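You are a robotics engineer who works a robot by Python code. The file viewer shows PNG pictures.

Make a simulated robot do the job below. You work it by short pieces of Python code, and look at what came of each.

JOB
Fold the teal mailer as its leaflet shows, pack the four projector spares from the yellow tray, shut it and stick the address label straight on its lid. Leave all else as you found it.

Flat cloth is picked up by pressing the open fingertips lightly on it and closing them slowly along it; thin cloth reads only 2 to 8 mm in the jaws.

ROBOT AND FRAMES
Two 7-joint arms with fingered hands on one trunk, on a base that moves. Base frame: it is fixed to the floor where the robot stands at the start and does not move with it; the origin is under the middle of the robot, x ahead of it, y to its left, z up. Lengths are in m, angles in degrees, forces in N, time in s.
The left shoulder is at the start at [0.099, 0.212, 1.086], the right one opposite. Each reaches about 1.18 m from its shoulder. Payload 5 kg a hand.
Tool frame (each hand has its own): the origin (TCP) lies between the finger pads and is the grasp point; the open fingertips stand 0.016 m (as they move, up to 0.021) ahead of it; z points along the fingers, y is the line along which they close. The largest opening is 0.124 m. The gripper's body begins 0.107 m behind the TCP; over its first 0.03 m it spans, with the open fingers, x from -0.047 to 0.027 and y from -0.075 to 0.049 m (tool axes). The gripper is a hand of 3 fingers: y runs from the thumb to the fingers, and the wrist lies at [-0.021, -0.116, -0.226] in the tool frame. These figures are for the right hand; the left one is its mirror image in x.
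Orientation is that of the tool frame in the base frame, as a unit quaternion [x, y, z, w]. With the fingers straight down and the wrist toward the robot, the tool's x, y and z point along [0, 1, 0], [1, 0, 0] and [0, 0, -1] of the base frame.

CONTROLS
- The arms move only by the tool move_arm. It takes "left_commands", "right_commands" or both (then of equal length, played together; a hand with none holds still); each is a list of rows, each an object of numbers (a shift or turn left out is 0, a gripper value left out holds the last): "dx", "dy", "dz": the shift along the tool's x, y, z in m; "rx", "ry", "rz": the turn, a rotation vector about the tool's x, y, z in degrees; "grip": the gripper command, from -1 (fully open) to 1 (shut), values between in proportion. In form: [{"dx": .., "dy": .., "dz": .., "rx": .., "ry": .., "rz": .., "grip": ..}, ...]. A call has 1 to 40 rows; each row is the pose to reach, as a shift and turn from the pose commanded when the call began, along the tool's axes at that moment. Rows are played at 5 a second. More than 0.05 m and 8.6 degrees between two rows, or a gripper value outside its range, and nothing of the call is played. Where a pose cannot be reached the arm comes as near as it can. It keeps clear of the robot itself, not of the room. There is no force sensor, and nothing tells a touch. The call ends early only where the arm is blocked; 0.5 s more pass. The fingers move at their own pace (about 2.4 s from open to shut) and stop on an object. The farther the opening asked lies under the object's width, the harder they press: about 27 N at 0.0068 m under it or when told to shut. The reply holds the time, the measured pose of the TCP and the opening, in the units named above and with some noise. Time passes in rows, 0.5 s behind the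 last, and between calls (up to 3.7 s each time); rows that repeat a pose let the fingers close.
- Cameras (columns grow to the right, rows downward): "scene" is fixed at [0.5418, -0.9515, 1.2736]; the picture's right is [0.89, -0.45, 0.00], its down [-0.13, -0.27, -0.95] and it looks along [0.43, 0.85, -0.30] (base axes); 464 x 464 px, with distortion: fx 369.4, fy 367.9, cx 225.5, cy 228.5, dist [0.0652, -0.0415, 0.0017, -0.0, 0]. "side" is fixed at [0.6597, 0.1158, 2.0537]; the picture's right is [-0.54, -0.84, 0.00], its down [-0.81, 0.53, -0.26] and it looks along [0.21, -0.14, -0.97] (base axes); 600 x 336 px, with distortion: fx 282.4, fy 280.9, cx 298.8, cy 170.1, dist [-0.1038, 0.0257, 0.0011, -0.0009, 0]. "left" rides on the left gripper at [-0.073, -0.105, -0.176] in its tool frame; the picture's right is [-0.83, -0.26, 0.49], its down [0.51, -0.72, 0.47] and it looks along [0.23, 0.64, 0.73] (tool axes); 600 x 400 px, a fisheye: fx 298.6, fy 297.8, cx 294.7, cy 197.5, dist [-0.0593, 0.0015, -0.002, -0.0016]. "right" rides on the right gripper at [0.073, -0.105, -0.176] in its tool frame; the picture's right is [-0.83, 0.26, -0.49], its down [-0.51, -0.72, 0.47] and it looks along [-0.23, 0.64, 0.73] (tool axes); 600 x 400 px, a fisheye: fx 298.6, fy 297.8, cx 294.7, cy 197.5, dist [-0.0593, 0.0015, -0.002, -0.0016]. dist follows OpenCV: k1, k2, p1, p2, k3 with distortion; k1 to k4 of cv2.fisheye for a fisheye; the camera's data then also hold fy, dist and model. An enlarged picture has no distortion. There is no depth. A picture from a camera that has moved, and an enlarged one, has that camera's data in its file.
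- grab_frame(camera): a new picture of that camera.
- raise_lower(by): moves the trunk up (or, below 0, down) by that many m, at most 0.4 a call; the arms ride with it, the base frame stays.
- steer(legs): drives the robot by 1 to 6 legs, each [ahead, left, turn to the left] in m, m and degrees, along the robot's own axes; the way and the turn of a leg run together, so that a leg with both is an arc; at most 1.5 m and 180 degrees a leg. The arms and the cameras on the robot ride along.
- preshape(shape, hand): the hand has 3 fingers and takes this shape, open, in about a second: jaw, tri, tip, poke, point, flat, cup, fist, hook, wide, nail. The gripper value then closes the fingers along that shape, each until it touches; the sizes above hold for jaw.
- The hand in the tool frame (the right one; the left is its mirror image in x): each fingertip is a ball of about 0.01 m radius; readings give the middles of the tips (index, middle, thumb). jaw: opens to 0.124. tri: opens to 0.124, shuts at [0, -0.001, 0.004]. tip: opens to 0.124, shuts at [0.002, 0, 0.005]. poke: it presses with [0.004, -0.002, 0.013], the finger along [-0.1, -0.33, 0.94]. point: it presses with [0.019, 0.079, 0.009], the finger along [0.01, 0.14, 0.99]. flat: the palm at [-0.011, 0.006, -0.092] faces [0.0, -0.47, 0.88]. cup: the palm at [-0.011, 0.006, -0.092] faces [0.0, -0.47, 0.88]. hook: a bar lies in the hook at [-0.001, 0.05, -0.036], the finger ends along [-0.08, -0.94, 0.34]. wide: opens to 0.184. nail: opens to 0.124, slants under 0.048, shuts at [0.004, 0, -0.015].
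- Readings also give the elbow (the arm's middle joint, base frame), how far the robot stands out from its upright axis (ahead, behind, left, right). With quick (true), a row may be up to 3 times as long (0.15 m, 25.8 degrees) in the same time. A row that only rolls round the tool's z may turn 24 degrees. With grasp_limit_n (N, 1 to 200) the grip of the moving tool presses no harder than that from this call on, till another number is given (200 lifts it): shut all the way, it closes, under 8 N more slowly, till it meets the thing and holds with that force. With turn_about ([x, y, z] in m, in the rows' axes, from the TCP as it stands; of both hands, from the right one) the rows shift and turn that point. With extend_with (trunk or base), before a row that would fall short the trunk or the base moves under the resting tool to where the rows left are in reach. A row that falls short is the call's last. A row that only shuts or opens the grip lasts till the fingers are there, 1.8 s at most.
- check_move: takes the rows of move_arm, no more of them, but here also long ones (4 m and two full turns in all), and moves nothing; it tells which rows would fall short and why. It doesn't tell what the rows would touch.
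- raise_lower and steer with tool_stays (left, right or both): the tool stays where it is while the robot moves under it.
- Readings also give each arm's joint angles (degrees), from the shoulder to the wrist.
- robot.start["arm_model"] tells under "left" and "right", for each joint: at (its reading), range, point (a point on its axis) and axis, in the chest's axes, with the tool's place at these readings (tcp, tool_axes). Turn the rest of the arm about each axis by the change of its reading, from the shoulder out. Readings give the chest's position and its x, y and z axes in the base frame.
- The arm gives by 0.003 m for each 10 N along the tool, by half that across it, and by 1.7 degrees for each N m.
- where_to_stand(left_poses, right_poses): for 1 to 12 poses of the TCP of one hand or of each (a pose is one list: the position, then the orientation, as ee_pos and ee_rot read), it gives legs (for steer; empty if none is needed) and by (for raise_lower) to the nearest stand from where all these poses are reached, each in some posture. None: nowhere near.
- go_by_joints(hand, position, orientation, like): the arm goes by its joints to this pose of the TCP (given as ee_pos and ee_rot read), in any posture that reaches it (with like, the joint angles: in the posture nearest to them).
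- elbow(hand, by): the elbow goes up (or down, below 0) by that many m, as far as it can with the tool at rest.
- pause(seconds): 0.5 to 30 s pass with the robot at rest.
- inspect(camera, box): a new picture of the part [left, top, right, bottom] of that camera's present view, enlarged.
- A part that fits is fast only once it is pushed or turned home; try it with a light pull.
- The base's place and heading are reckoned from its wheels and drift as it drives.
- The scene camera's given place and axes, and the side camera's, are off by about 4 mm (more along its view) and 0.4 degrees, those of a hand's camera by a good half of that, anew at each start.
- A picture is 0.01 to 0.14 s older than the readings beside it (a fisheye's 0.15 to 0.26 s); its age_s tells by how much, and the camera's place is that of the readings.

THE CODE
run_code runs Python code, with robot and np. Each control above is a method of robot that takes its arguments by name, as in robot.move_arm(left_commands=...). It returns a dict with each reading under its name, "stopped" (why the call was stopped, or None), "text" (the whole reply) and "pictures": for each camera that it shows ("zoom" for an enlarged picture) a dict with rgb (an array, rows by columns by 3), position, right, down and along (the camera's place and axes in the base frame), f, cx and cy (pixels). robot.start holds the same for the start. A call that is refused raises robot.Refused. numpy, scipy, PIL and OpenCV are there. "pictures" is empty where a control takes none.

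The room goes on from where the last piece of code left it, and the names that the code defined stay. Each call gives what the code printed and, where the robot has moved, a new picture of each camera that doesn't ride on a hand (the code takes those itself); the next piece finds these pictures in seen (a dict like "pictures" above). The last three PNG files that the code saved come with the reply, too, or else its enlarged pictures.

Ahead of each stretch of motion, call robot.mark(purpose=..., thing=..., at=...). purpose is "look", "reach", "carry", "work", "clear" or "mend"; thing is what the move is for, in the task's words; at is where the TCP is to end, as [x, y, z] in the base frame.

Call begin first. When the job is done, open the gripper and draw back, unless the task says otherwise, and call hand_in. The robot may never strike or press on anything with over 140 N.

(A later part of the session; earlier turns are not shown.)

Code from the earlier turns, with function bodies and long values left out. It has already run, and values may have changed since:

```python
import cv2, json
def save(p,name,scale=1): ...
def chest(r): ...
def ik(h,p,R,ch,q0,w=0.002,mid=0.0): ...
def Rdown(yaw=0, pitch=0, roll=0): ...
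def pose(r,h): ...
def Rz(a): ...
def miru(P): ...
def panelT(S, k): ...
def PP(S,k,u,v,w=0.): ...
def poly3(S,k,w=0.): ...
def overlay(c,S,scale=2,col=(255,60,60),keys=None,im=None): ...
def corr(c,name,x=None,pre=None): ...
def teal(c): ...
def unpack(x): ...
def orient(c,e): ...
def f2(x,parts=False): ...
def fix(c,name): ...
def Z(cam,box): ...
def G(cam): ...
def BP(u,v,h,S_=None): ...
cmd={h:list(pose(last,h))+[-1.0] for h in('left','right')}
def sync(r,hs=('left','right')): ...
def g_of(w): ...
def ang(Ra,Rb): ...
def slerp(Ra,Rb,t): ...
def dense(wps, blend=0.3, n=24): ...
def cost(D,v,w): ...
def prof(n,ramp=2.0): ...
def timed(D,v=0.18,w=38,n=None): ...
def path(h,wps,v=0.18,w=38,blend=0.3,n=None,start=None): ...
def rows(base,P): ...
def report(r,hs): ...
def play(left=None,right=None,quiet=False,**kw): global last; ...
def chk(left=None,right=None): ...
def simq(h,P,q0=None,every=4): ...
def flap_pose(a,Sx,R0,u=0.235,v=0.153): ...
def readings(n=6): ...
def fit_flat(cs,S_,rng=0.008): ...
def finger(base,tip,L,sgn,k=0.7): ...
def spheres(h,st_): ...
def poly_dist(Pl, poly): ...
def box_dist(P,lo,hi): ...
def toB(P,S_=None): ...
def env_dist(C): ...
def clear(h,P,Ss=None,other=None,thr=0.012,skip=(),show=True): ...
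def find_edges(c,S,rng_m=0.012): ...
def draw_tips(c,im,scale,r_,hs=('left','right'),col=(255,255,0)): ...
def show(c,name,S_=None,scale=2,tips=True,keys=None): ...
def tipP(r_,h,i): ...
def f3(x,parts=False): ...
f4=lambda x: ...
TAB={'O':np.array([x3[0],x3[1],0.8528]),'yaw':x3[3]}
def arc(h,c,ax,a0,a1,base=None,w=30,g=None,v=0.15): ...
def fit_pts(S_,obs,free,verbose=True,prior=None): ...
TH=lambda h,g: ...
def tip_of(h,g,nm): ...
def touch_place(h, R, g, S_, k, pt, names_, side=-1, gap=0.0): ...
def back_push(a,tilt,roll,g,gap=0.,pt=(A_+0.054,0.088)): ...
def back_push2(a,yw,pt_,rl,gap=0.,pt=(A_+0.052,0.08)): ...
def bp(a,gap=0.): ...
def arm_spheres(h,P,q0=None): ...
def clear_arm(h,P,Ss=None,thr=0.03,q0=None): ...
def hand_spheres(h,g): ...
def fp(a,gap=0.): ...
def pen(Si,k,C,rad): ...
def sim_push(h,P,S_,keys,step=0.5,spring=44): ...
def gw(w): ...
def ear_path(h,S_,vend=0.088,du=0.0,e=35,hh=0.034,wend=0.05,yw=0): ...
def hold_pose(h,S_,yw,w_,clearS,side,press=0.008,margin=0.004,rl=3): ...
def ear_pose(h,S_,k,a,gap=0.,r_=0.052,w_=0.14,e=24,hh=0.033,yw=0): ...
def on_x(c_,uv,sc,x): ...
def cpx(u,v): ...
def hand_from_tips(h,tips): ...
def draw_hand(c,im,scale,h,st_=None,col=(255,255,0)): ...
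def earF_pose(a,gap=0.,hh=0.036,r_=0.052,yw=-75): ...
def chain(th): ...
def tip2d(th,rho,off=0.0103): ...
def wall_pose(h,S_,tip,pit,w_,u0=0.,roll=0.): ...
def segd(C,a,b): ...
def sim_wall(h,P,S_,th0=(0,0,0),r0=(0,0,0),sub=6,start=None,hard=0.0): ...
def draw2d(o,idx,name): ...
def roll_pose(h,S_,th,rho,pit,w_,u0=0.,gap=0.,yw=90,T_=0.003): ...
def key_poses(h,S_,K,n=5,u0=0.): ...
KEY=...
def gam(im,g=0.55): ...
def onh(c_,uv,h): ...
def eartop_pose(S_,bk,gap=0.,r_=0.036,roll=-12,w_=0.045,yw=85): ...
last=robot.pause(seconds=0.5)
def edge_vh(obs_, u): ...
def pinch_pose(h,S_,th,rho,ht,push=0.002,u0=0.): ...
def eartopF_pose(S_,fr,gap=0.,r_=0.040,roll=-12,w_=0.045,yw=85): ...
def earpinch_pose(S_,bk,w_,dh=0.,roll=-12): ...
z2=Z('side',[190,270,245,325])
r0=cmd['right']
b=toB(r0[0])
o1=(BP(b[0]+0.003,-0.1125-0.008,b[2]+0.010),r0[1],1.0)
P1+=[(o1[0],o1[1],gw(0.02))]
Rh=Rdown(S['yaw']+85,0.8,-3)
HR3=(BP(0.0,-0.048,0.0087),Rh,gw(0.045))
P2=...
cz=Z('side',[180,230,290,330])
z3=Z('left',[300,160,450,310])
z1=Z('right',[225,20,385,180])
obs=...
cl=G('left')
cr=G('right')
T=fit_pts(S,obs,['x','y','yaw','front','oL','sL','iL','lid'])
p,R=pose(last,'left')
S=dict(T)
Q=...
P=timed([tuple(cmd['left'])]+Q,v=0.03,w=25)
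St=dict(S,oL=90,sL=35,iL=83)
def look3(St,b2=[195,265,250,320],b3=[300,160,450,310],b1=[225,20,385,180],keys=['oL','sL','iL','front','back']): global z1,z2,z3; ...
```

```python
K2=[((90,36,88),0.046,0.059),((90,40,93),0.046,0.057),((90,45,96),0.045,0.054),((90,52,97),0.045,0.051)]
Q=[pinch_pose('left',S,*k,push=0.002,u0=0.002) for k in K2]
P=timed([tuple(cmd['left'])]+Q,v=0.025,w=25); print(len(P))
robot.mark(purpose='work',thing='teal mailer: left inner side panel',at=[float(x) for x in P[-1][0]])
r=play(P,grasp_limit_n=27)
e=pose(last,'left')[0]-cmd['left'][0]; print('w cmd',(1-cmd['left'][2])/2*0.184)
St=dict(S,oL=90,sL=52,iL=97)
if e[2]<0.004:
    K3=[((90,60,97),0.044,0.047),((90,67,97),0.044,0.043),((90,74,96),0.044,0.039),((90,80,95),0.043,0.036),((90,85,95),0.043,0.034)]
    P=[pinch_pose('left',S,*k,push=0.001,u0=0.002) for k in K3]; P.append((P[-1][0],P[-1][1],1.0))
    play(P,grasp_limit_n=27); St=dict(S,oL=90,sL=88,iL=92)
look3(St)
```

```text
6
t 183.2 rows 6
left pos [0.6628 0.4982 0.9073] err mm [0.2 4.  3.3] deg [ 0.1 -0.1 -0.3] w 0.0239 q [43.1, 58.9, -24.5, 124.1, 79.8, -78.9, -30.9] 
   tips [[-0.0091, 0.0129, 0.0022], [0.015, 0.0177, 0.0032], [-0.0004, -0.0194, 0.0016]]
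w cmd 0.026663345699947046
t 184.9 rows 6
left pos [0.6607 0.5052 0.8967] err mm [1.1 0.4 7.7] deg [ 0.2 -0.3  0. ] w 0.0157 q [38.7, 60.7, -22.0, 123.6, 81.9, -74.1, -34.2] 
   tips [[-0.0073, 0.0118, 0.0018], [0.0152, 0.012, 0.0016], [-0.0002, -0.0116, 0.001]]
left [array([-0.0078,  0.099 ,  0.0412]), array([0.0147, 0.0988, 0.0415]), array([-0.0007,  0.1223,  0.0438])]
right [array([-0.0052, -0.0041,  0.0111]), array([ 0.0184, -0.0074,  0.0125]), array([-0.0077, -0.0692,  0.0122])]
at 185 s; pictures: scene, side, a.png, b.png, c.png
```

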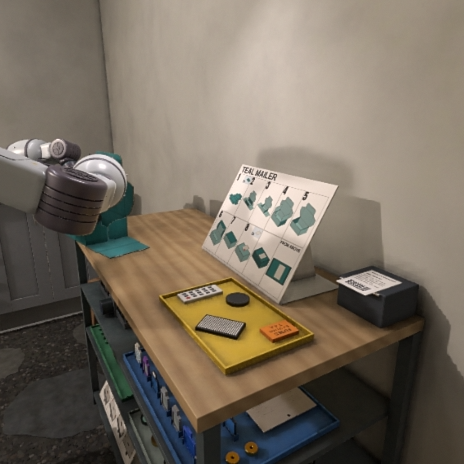

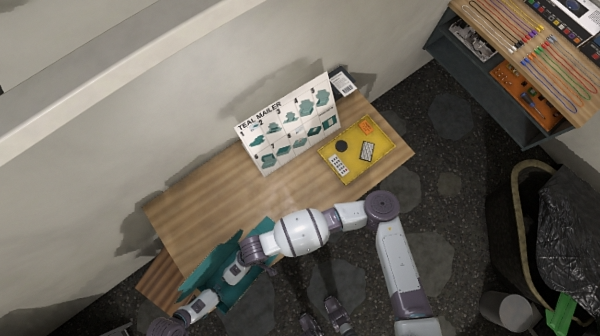

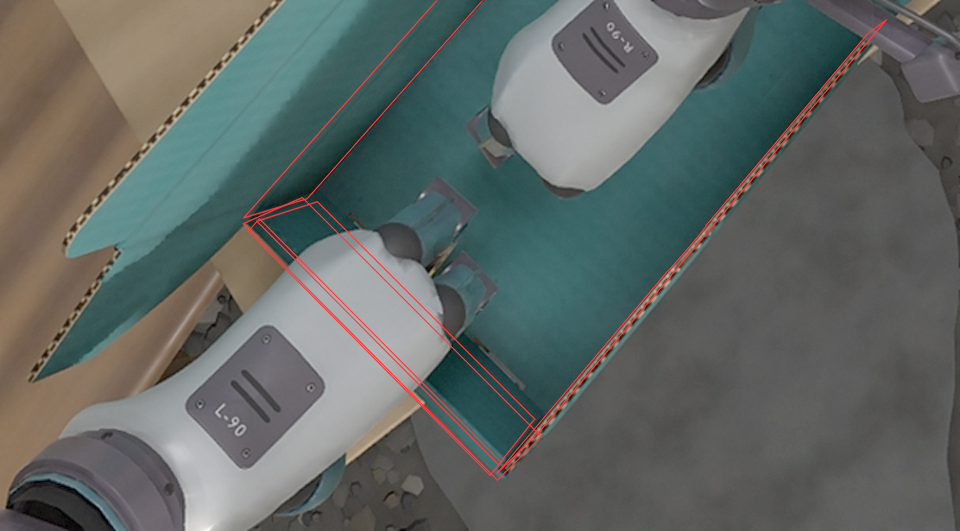

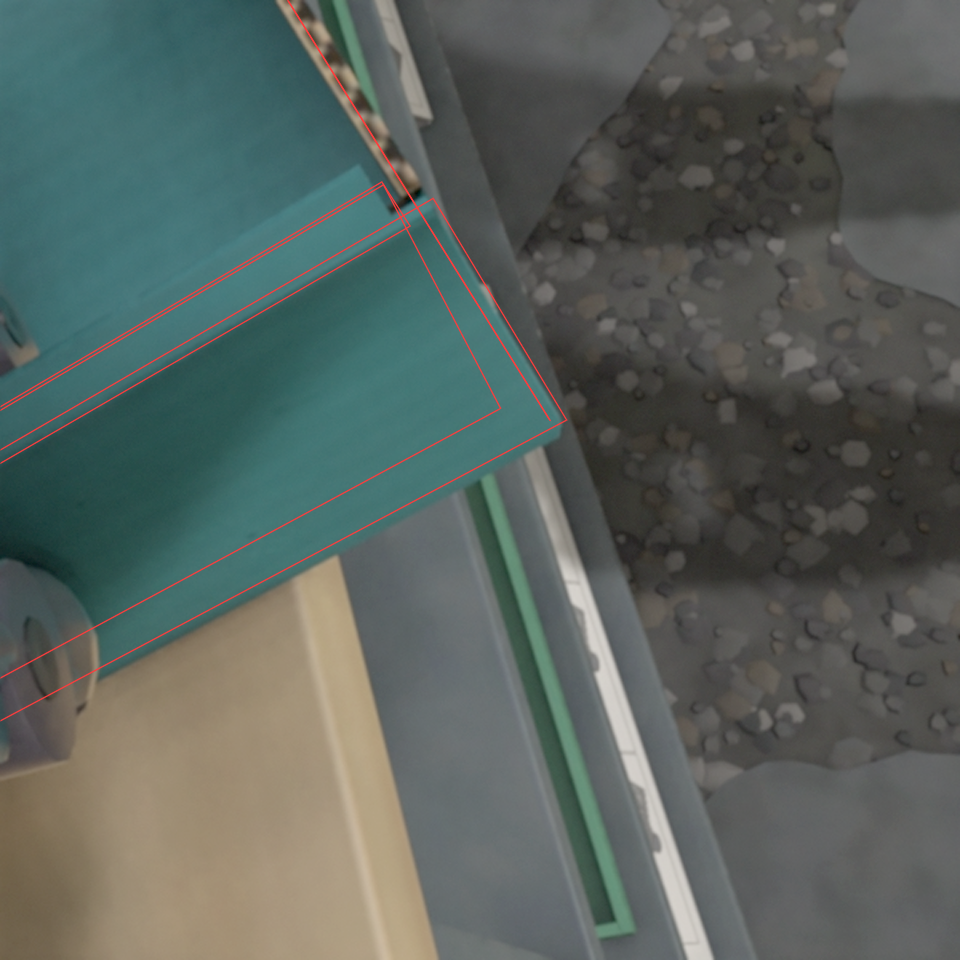

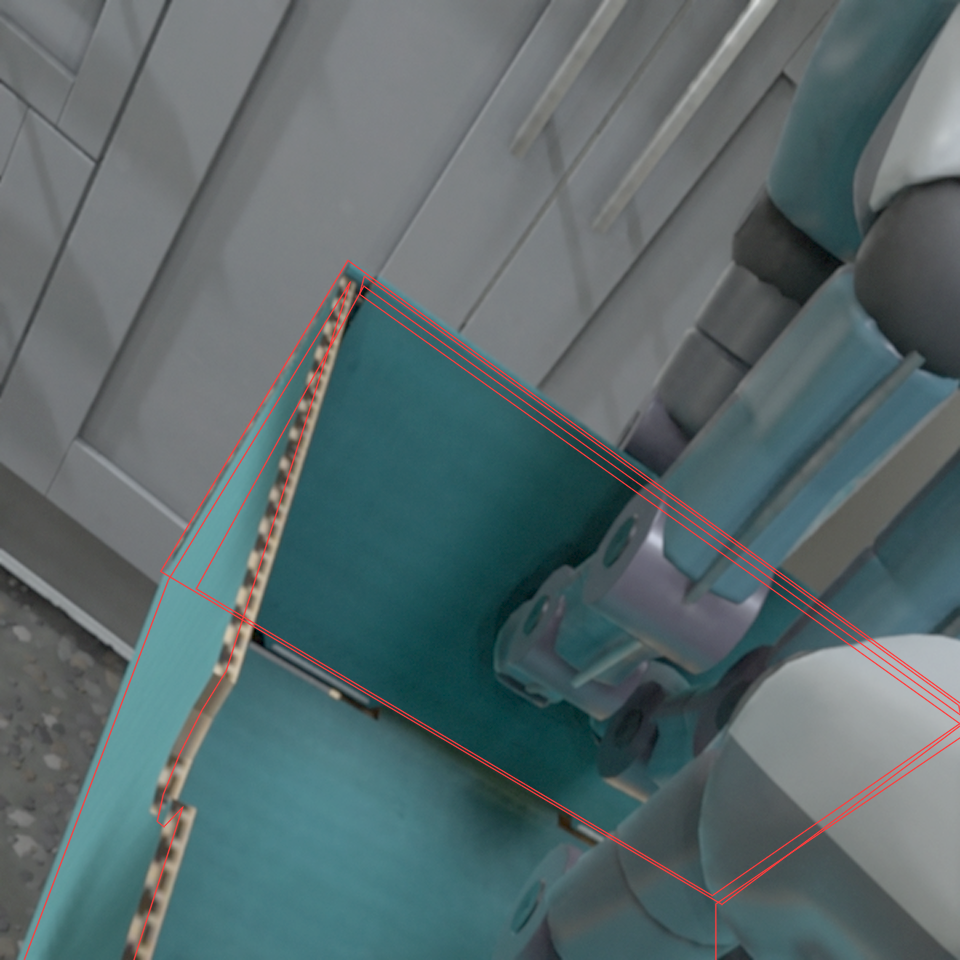

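```python
z1=Z('right',[255,115,335,165]); save(gam(cv2.resize(z1['rgb'],None,fx=2,fy=2,interpolation=cv2.INTER_CUBIC),0.5),'a.png')
z2=Z('side',[205,285,235,312]); save(gam(cv2.resize(z2['rgb'],None,fx=2,fy=2,interpolation=cv2.INTER_CUBIC),0.5),'b.png')
z7=Z('scene',[50,170,160,270]); save(gam(cv2.resize(z7['rgb'],None,fx=2,fy=2,interpolation=cv2.INTER_CUBIC),0.7),'c.png')
```

```text
at 185 s; pictures: a.png, b.png, c.png
```

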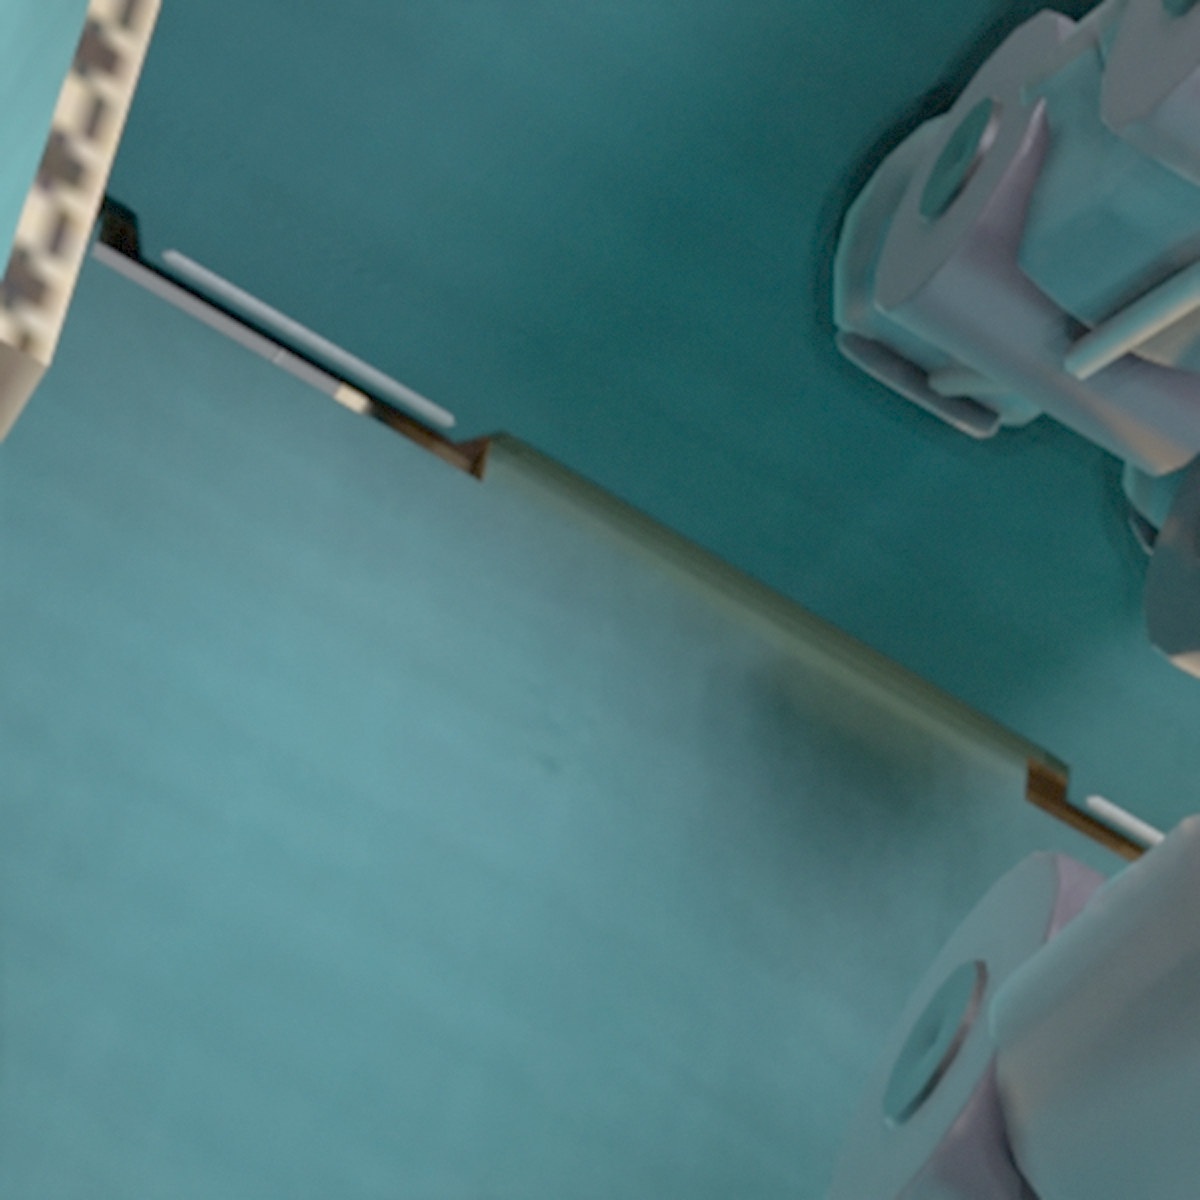

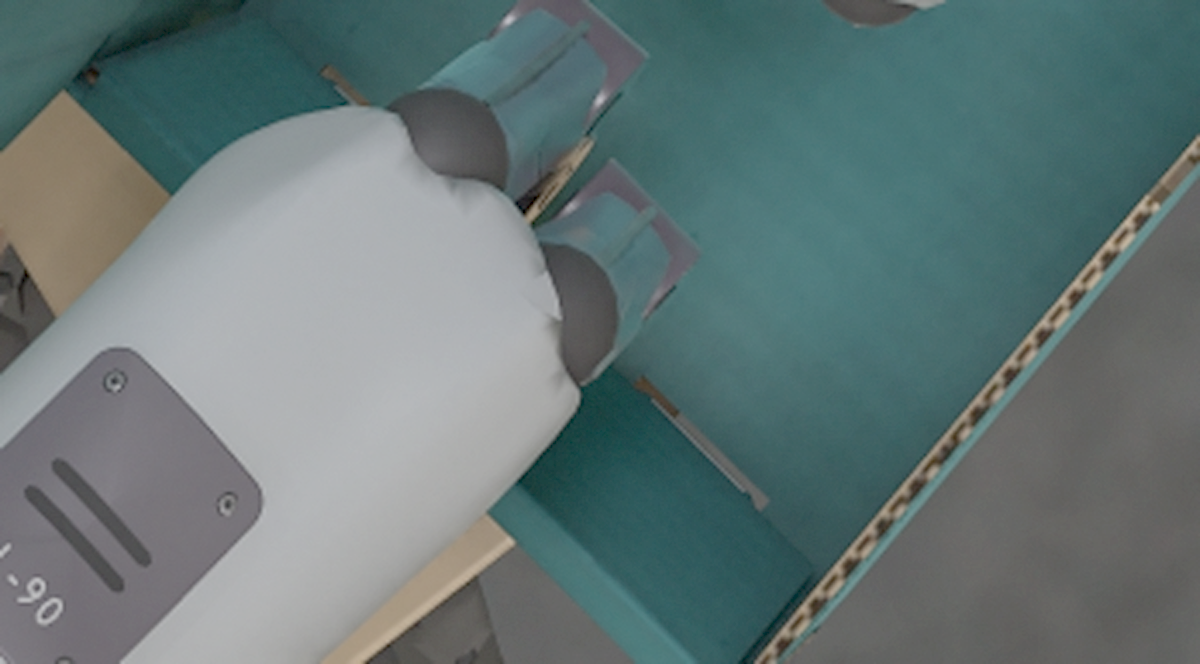

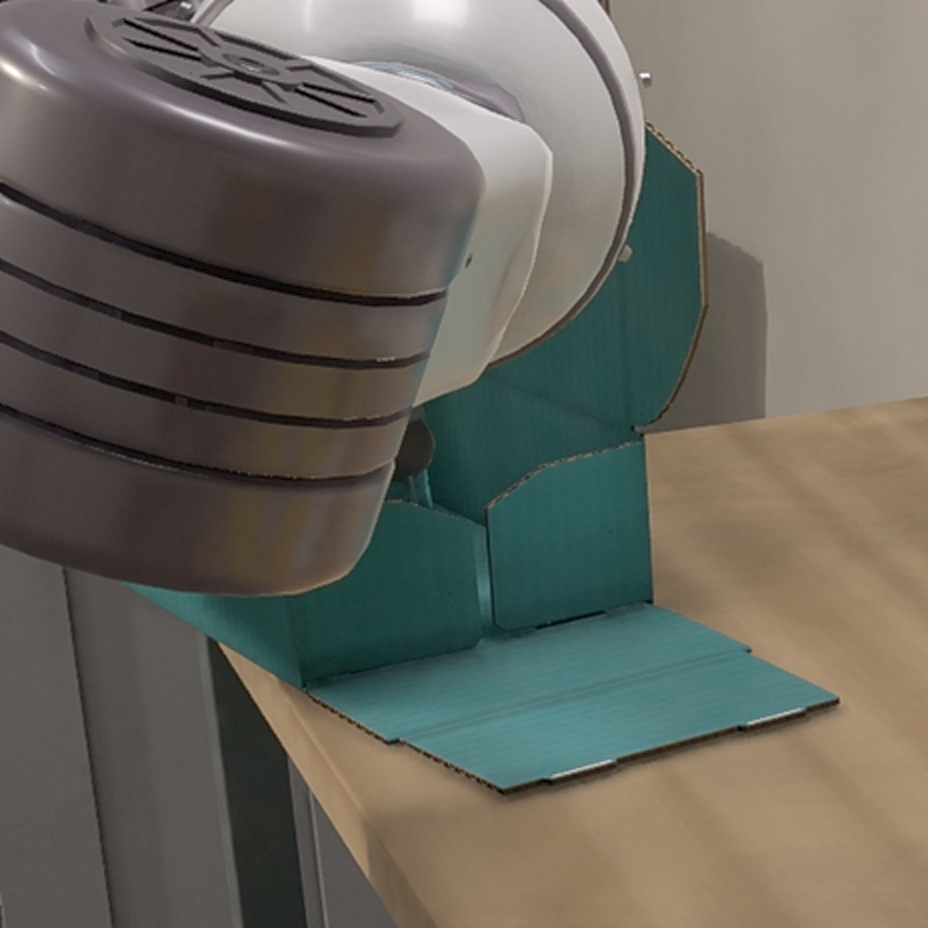

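```python
S=dict(St,oL=90.,sL=90.,iL=90.,eFL=90.,eBL=90.); 
print(toB(S['O'],TAB),S['yaw']-TAB['yaw'],TAB['O'])
chs=chest(last)
def placed(u,v,psi,S_=None):
    O=BP(u,v,0,TAB); O[2]=0.8528; return dict(S_ or S,O=O,yaw=TAB['yaw']+psi)
def carry(st_,S0,S1):
    Q=Rz(S1['yaw']-S0['yaw']); return (S1['O']+Q@(st_[0]-S0['O']),Q@st_[1],st_[2])
for v_,psi in ((0.05,-33),(-0.05,-33),(-0.15,-33),(-0.05,-42)):
    S1=placed(-0.10,v_,psi); print('---',v_,psi,S1['O'].round(3))
    Dr=key_poses('right',S1,KEY); und=(Dr[0][0]-[0,0,0.02],Dr[0][1],Dr[0][2])
    q=np.array(last['right_joint angles'])
    for st_ in [Dr[30],Dr[15],und,Dr[15],Dr[30],Dr[-1]]:
        q,e,er,pts=ik('right',st_[0],st_[1],chs,q,w=0.004); print('R',q.round(0),round(e,4),round(er,1),pts[3].round(2))
    q=np.array(last['left_joint angles'])
    for st_ in [carry(cmd['left'],S,S1),(BP(0,0.048,0.0087,S1),Rdown(S1['yaw']-85,0.8,3),0)]:
        q,e,er,pts=ik('left',st_[0],st_[1],chs,q,w=0.004); print('L',q.round(0),round(e,4),round(er,1),pts[3].round(2))
    clear('right',[und]+Dr[:12],None,thr=0.04)
```

```text
[-0.0993  0.1196  0.    ] 12.21183933605018 [0.798  0.2858 0.8528]
--- 0.05 -33 [0.695 0.329 0.853]
R [ 48.  54. -51. 135.  45. -33.   9.] 0.0 0.0 [ 0.35 -0.34  1.01]
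R [ 36.  68. -51. 135.  42.   5.   7.] 0.0 0.0 [ 0.27 -0.4   1.09]
R [ 31.  58. -64. 105.  25.  42.   9.] 0.0 0.0 [ 0.25 -0.36  1.  ]
R [ 35.  67. -49. 135.  34.   5.  14.] 0.0 0.0 [ 0.26 -0.4   1.08]
R [ 53.  56. -57. 135.  42. -30.  14.] 0.0 0.0 [ 0.36 -0.35  1.04]
R [ 68.  46. -65. 132.  51. -66.  16.] 0.0 0.0 [ 0.46 -0.29  1.04]
L [  62.   40.  -38.  102.   88. -100.  -73.] 0.0 0.0 [0.46 0.74 1.01]
L [ 56.  38. -36. 106.  86. -92. -68.] 0.0 0.0 [0.44 0.73 0.97]
right 13 rows: table/mid1 38@1, table/mid2 28@1, table/mid3 32@2, table/midT 34@2
--- -0.05 -33 [0.701 0.23  0.853]
R [ 62.  72. -68. 133.  61. -14.  -0.] 0.0 0.0 [ 0.32 -0.41  1.15]
R [ 59.  83. -77. 130.  40.  23.  15.] 0.0 0.0 [ 0.26 -0.44  1.21]
R [ 46.  66. -83. 100.  33.  55.   8.] 0.0 0.0 [ 0.29 -0.39  1.08]
R [ 57.  83. -75. 130.  40.  23.  15.] 0.0 0.0 [ 0.26 -0.44  1.21]
R [ 75.  73. -81. 133.  52. -11.  11.] 0.0 0.0 [ 0.34 -0.42  1.18]
R [ 86.  63. -85. 132.  60. -48.  13.] 0.0 0.0 [ 0.42 -0.38  1.17]
L [ 66.  32. -43. 101.  84. -99. -66.] 0.0 0.0 [0.5  0.68 0.99]
L [ 60.  30. -42. 105.  81. -91. -62.] 0.0 0.0 [0.48 0.67 0.96]
right 13 rows: table/mid1 38@1, table/mid2 28@1, table/mid3 32@2, table/midT 34@2
--- -0.15 -33 [0.708 0.13  0.853]
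R [ 58.  82. -63. 128. 128. -13. -66.] 0.0001 0.1 [ 0.27 -0.44  1.21]
R [ -7.  56.  11. 123. 140. -40. -89.] 0.0001 0.0 [ 0.1  -0.37  1.04]
R [   1.   36.    3.   92.  145.  -67. -114.] 0.0 0.0 [ 0.09 -0.25  0.91]
R [ -7.  56.  11. 123. 141. -40. -89.] 0.0 0.0 [ 0.1  -0.37  1.04]
R [ 15.  64.  -9. 128.  99. -34. -44.] 0.0 0.0 [ 0.2  -0.4   1.07]
R [ 36.  58. -24. 130.  70. -67. -15.] 0.0 0.0 [ 0.29 -0.37  1.03]
L [ 69.  22. -48.  97.  80. -97. -61.] 0.0 0.0 [0.54 0.61 0.98]
L [ 63.  20. -47. 100.  76. -89. -57.] 0.0 0.0 [0.51 0.6  0.95]
right 13 rows: table/mid1 38@1, table/mid2 28@1, table/mid3 32@2, table/midT 34@2
--- -0.05 -42 [0.701 0.23  0.853]
R [ 31.  62. -35. 139.  42. -29.  13.] 0.0001 0.0 [ 0.26 -0.38  1.05]
R [  0.  71. -17. 137.  40.   9.   7.] 0.0 0.0 [ 0.17 -0.42  1.12]
R [  7.  57. -38. 106.  19.  43.  13.] 0.0 0.0 [ 0.15 -0.36  1.01]
R [ -1.  69. -15. 137.  29.   8.  18.] 0.0 0.0 [ 0.16 -0.41  1.11]
R [ 29.  61. -33. 139.  43. -30.  10.] 0.0 0.0 [ 0.26 -0.38  1.04]
R [ 49.  52. -44. 136.  50. -70.  12.] 0.0 0.0 [ 0.36 -0.33  1.01]
L [  68.   29.  -45.   96.   85. -103.  -74.] 0.0 0.0 [0.53 0.66 1.  ]
L [ 62.  27. -43. 101.  83. -95. -69.] 0.0 0.0 [0.5  0.65 0.96]
right 13 rows:
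at 185 s; pictures: none, as the robot has not moved
```

```python
S1=placed(-0.098,-0.15,-32)
Dr=key_poses('right',S1,KEY); undR=(Dr[0][0]-[0,0,0.03],Dr[0][1],Dr[0][2])
r0=cmd['right']; l0=cmd['left']; print(undR[0],toB(undR[0],TAB))
PRa=path('right',[(r0[0]+[0,0,0.05],None,None),(r0[0]+[0,0.004,0.115],None,None),(np.array([0.63,0.15,0.985]),slerp(r0[1],undR[1],0.4),undR[2]),(undR[0]+[-0.03,-0.03,0.10],slerp(r0[1],undR[1],0.85),None),undR],v=0.22,w=38,blend=0.4)
pl,Rl=pose(last,'left'); ln=(pl+[0,0,0.0005],l0[1],1.0)
n0=6; nS=16
ts=prof(nS)
def Sat(t): return dict(S,O=S['O']*(1-t)+S1['O']*t+np.array([0.012,0,0])*np.sin(np.pi*t),yaw=S['yaw']+(S1['yaw']-S['yaw'])*(t**1.3))
SsL=[S]*n0+[Sat(t) for t in ts]
PLa=[tuple(l0)]*(n0-2)+[((l0[0]+ln[0])/2,l0[1],1.0),ln]+[carry(ln,S,s_) for s_ in SsL[n0:]]
n=max(len(PLa),len(PRa)); print(len(PLa),len(PRa)); PRa+= [PRa[-1]]*(n-len(PRa))
clear('right',PRa,SsL,other=PLa,thr=0.025); clear_arm('right',PRa,SsL); clear('left',PLa,None,thr=0.02)
print('max step',max(np.linalg.norm(a[0]-b[0]) for a,b in zip(PLa[:-1],PLa[1:])),max(ang(a[1],b[1]) for a,b in zip(PLa[:-1],PLa[1:])))
q=simq('right',PRa,every=3); q=simq('right',timed([undR]+Dr,v=0.09),q0=q,every=4)
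chk(PLa,PRa)
```

```text
[ 0.6078 -0.0507  0.7296] [-0.2111 -0.3239 -0.1232]
22 18
right 22 rows: base/idx3 24@0, base/idxT 16@0, base/mid3 24@0, base/midT 18@0, base/thT 16@0, eBR/th2 22@0, eFR/th2 20@0, other/mid1 17@1, other/mid2 17@1, table/idxT 18@0, table/midT 20@0, table/thT 18@0
right arm: 
left 22 rows: 
max step 0.022090886077179427 3.8358714495484425
0 [0.699 0.364 0.883] [ 89.  30. -84. 109.  80. -55. -23.] 0.0 0.0 elbow [ 0.6  -0.18  1.11]
3 [0.686 0.326 0.978] [ 92.  37. -78. 118.  85. -55. -20.] 0.0 0.0 elbow [ 0.58 -0.23  1.15]
6 [0.647 0.203 0.981] [ 82.  61. -72. 130.  93. -38. -33.] 0.0 0.0 elbow [ 0.43 -0.37  1.15]
9 [0.616 0.086 0.941] [ 54.  79. -58. 129. 139. -25. -88.] 0.0 0.0 elbow [ 0.28 -0.43  1.19]
12 [ 0.592 -0.019  0.871] [  -6.   67.   -2.  116.  155.  -44. -113.] 0.0 0.0 elbow [ 0.14 -0.41  1.1 ]
15 [ 0.596 -0.063  0.769] [  -1.   47.   -1.   97.  152.  -62. -118.] 0.0 0.0 elbow [ 0.1  -0.32  0.97]
18 [ 0.608 -0.051  0.73 ] [   3.   41.   -4.   90.  152.  -66. -120.] 0.0 0.0 elbow [ 0.11 -0.28  0.93]
21 [ 0.608 -0.051  0.73 ] [   3.   41.   -4.   90.  152.  -66. -120.] 0.0 0.0 elbow [ 0.11 -0.28  0.93]
0 [ 0.608 -0.051  0.738] [   3.   41.   -3.   91.  152.  -65. -119.] 0.0 0.0 elbow [ 0.11 -0.28  0.93]
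4 [ 0.601 -0.064  0.805] [  -3.   44.    4.  100.  152.  -62. -114.] 0.0 0.0 elbow [ 0.08 -0.3   0.96]
8 [ 0.6   -0.064  0.874] [  -7.   47.   10.  109.  152.  -57. -107.] 0.0 0.0 elbow [ 0.07 -0.33  0.99]
12 [ 0.617 -0.034  0.932] [ -8.  55.  11. 119. 149. -45. -99.] 0.0 0.0 elbow [ 0.09 -0.37  1.04]
16 [0.648 0.023 0.953] [  4.  71.  -4. 126. 142. -26. -86.] 0.0 0.0 elbow [ 0.18 -0.42  1.12]
20 [0.66  0.047 0.909] [ 39.  72. -35. 129.  85. -37. -25.] 0.0 0.0 elbow [ 0.27 -0.42  1.13]
24 [0.653 0.034 0.887] [ 47.  66. -40. 129.  73. -57. -13.] 0.0 0.0 elbow [ 0.31 -0.4   1.1 ]
every row is in reach
left fingertips at the last pose, as now bent (base frame): [[0.75, 0.222, 0.896], [0.77, 0.21, 0.896], [0.768, 0.238, 0.898]]
right fingertips at the last pose, as now bent (base frame): [[0.61, -0.03, 0.756], [0.631, -0.041, 0.756], [0.602, -0.062, 0.699]]
at 185 s; pictures: scene, side
```

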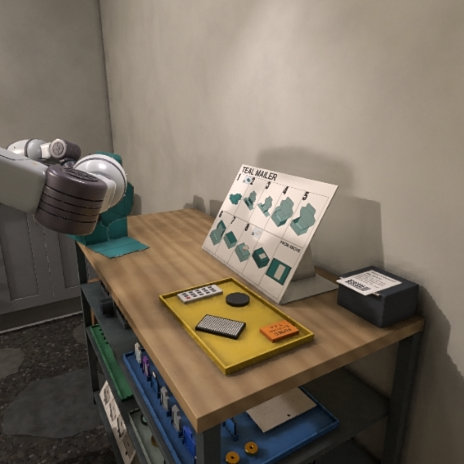

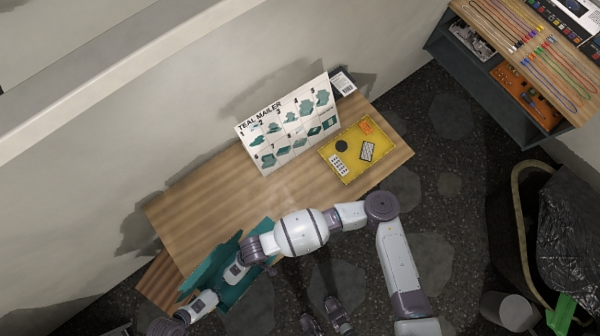

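```python
robot.mark(purpose='carry',thing='teal mailer: right side panel over the table edge',at=[float(x) for x in PLa[-1][0]])
play(PLa,PRa)
S=dict(S1)
cz=Z('side',[225,180,365,310]); show(cz,'a.png',S,scale=2)
cs=Z('scene',[50,130,250,330]); show(cs,'b.png',S,scale=2)
cl=G('left'); show(cl,'c.png',S,scale=2)
```

```text
t 190.9 rows 22
left pos [0.7634 0.2294 0.8984] err mm [1.6 1.9 1.2] deg [-0.2 -0.1 -0. ] w 0.0087 q [69.7, 23.4, -48.1, 97.8, 81.1, -95.7, -59.4] 
   tips [[-0.0111, 0.0083, 0.0031], [0.0151, 0.0103, 0.0027], [0.0005, -0.0146, 0.0018]]
right pos [ 0.6099 -0.0515  0.7299] err mm [ 2.1 -0.8  0.3] deg [ 0.   0.2 -0. ] w 0.0492 q [2.9, 40.8, -3.5, 89.7, 151.7, -65.8, -119.8] 
   tips [[0.0085, 0.0348, 0.005], [-0.0161, 0.0341, 0.0058], [0.001, -0.0364, 0.0036]]
at 191 s; pictures: scene, side, a.png, b.png, c.png
```

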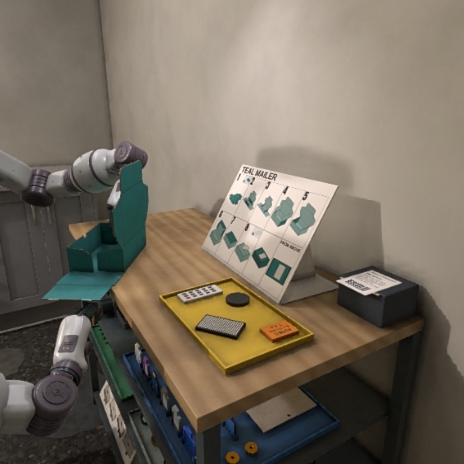

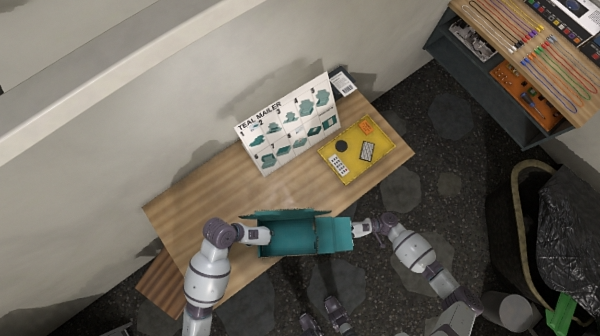

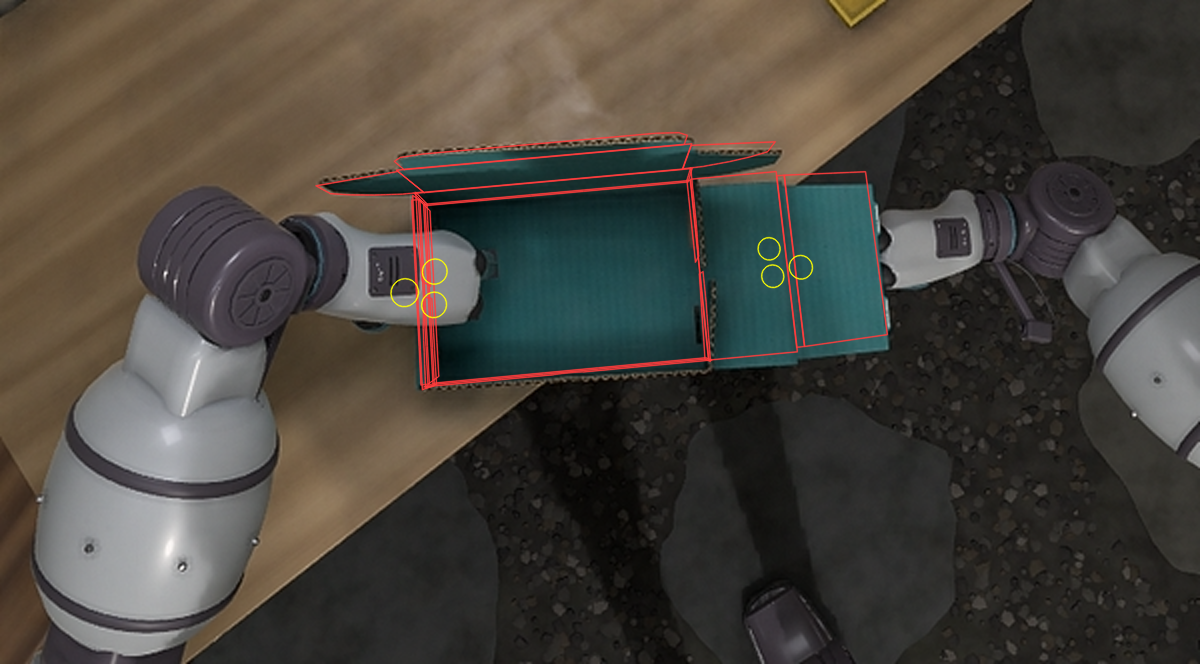

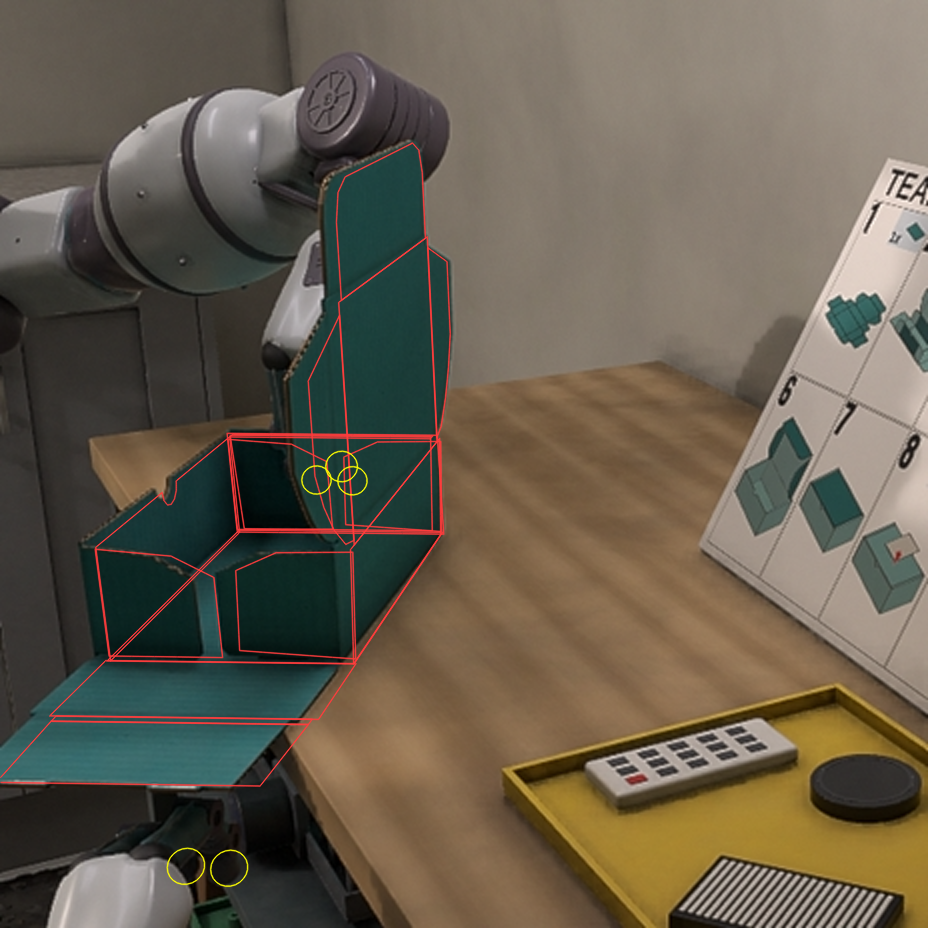

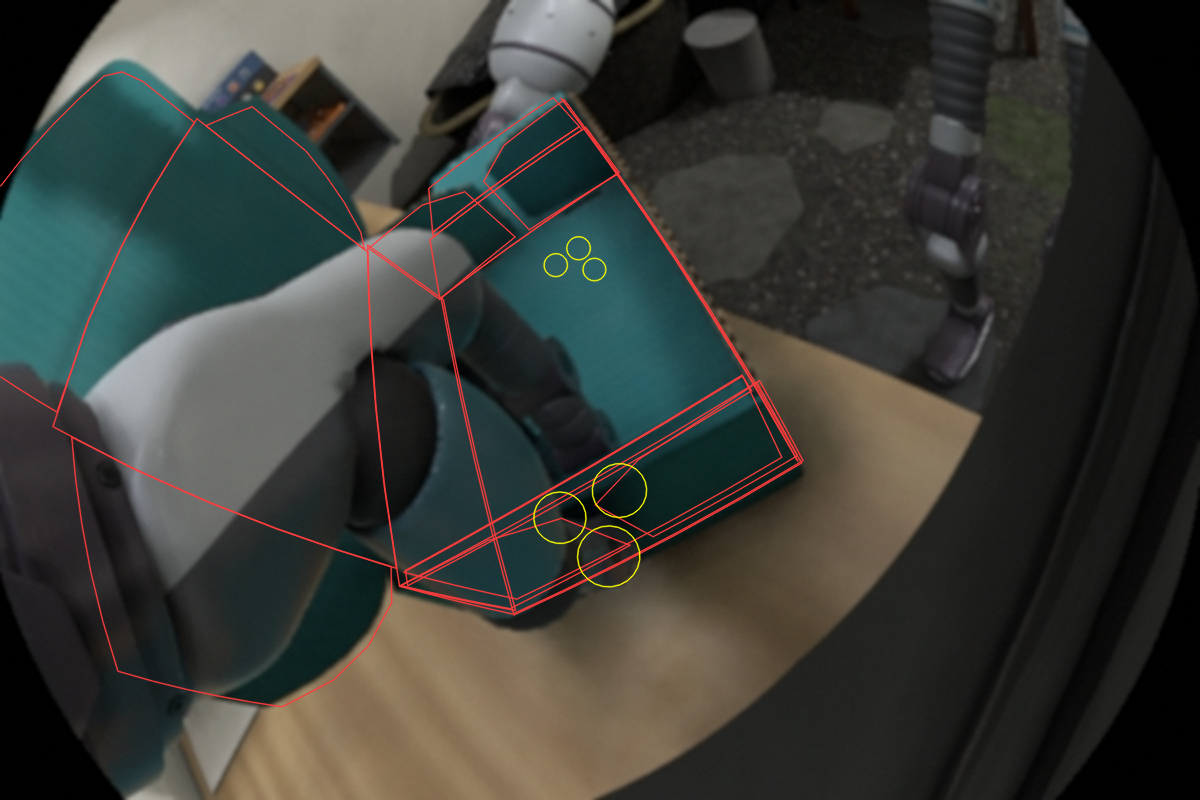

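```python
obs=[(cz,2,(872,185),'iR',(0.0678,-0.2654)),(cz,2,(889,349),'iR',(-0.0678,-0.2654)),(cz,2,(797,364),'oR',(-0.0748,-0.1888)),(cz,2,(712,371),'front',(-0.1458,-0.1125,-0.001)),(cz,2,(424,387),'front',(-0.1458,0.1125,-0.001)),(cz,2,(781,151),'fR',(0.2618,-0.1675)),(cz,2,(321,185),'fL',(0.2618,0.1675)),(cs,2,(83,544),'front',(-0.1458,-0.1125,-0.001)),(cs,2,(230,432),'front',(-0.1458,0.1125,-0.001)),(cs,2,(233,784),'iR',(0.0678,-0.2654)),(cs,2,(32,712),'oR',(-0.0748,-0.1888)),(cs,2,(443,533),'oL',(0.0748,0.1146,-0.002)),(cs,2,(286,379),'fR',(0.2618,-0.1675)),(cl,2,(803,475),'oL',(-0.0748,0.1146,-0.002)),(cl,2,(256,97),'fR',(0.2618,-0.1675))]
T=fit_pts(S,obs,['x','y','yaw','front','back','lid','oR']); print(toB(T['O']))
S=dict(T)
l0=cmd['left']; b=toB(pose(last,'left')[0]); print(b)
Rh=Rdown(S['yaw']-85,0.8,3); HL3=(BP(0.002,0.046,0.0087),Rh,gw(0.045))
P1=[(l0[0],l0[1],gw(0.03))]
P2=path('left',[(BP(b[0],0.1113,0.07),None,gw(0.04)),(BP(b[0],0.108,0.108),None,gw(0.045)),(BP(0.002,0.046,0.108),Rh,None),(BP(0.002,0.046,0.035),Rh,None),HL3],v=0.13,blend=0.35,start=P1[-1])
clear('left',P2,S,thr=0.012,skip=('base','table')); print(len(P2))
robot.mark(purpose='reach',thing='teal mailer: hold its base',at=[float(x) for x in HL3[0]])
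play(P1+P2)
cz=Z('side',[225,180,365,310]); show(cz,'a.png',S,scale=2)
cs=Z('scene',[30,150,190,310]); show(cs,'b.png',S,scale=2)
cl=G('left'); show(cl,'c.png',S,scale=2)
```

```text
{'x': 0.706, 'y': 0.1303, 'yaw': -30.3, 'front': 90.2, 'back': 88.3, 'lid': -0.4, 'oR': 1.0} res mm [0.4 0.6 0.5 1.2 1.3 1.1 2.9 1.3 3.  0.2 0.4 1.2 2.7 3.6 3.8]
[-0.0034 -0.0015  0.    ]
[-0.0003  0.1146  0.0456]
left 10 rows: eBL/th1 8@9, eBL/th2 9@9, eFL/th1 6@9, eFL/th2 7@8, iL/th1 -2@9, iL/th2 2@9, iL/th3 11@9, oL/th1 5@9, oL/th2 9@9, sL/th1 -2@8, sL/th2 3@6
10
t 194.6 rows 11
left pos [0.7316 0.1688 0.8685] err mm [ 0.7 -0.2  7. ] deg [ 0.1 -0.3 -0.3] w 0.0458 q [64.9, 20.7, -49.0, 100.4, 77.2, -88.5, -56.6] 
   tips [[-0.0077, 0.0308, 0.0054], [0.0156, 0.0315, 0.0051], [0.0, -0.0334, 0.003]]
at 195 s; pictures: scene, side, a.png, b.png, c.png
```

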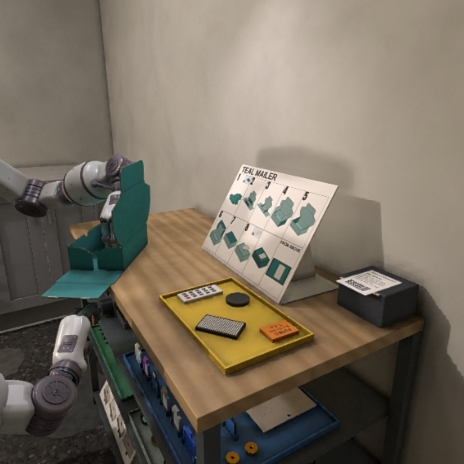

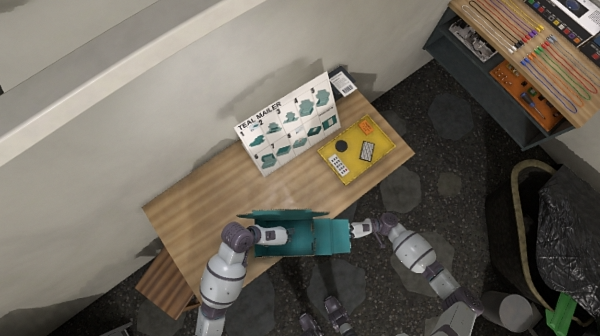

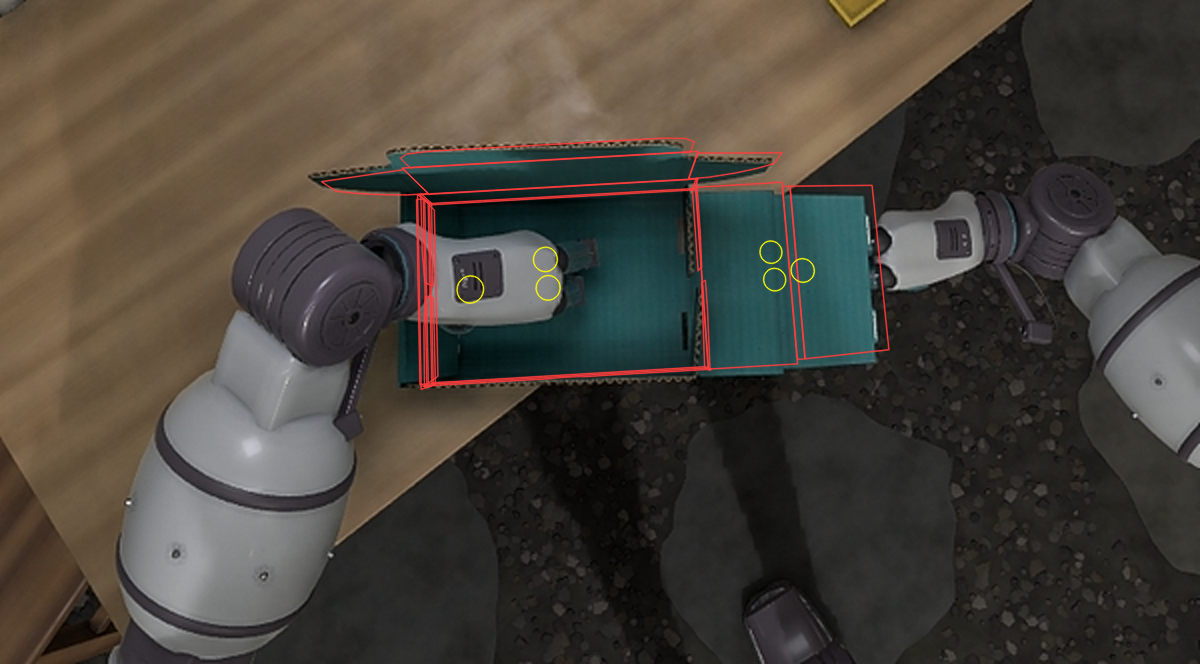

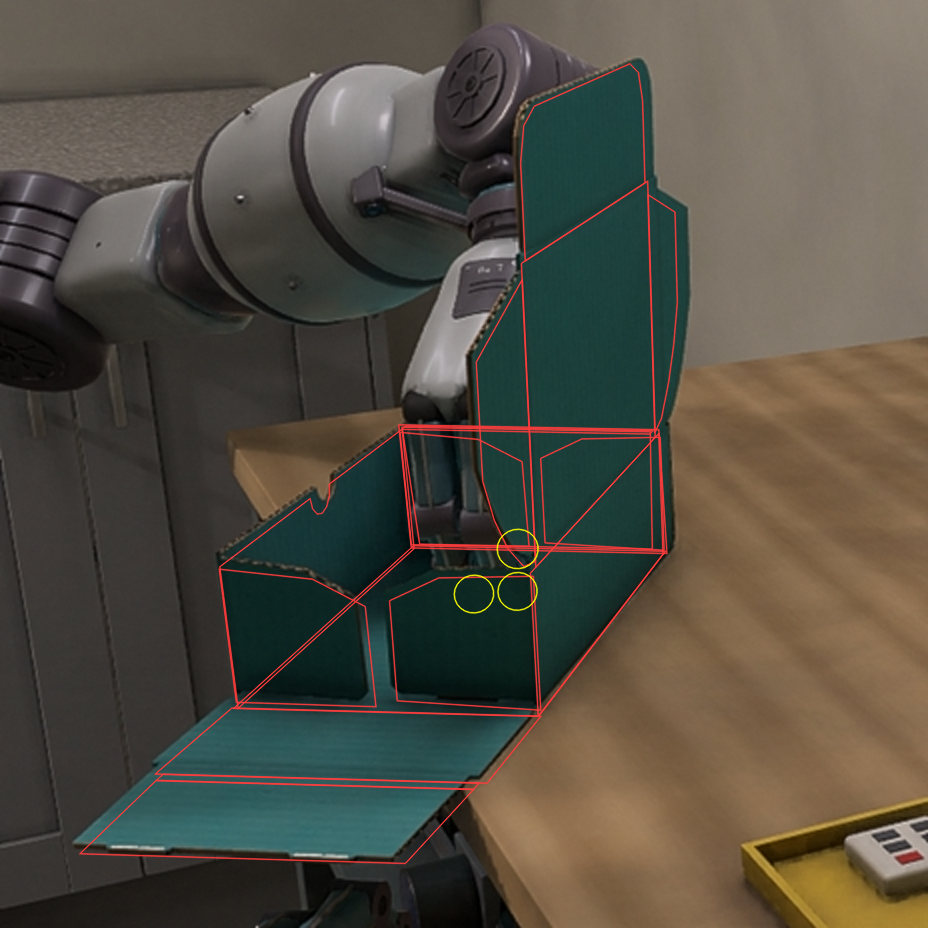

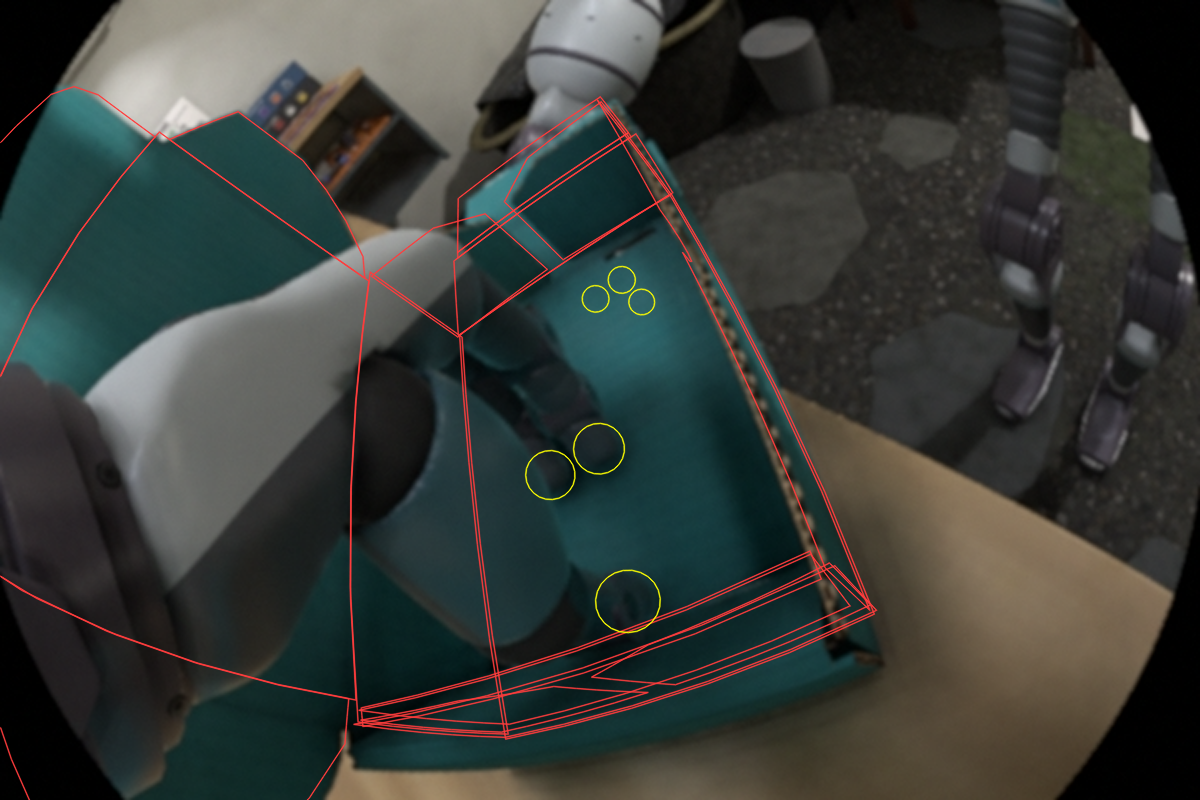

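```python
z2=Z('side',[245,215,290,262]); save(gam(cv2.resize(z2['rgb'],None,fx=2,fy=2,interpolation=cv2.INTER_CUBIC),0.5),'a.png')
z3=Z('left',[300,240,460,390]); save(gam(cv2.resize(z3['rgb'],None,fx=1.6,fy=1.6,interpolation=cv2.INTER_CUBIC),0.5),'b.png')
z1=Z('scene',[80,210,130,260]); save(gam(cv2.resize(z1['rgb'],None,fx=2,fy=2,interpolation=cv2.INTER_CUBIC),0.45),'c.png')
```

```text
at 195 s; pictures: a.png, b.png, c.png
```

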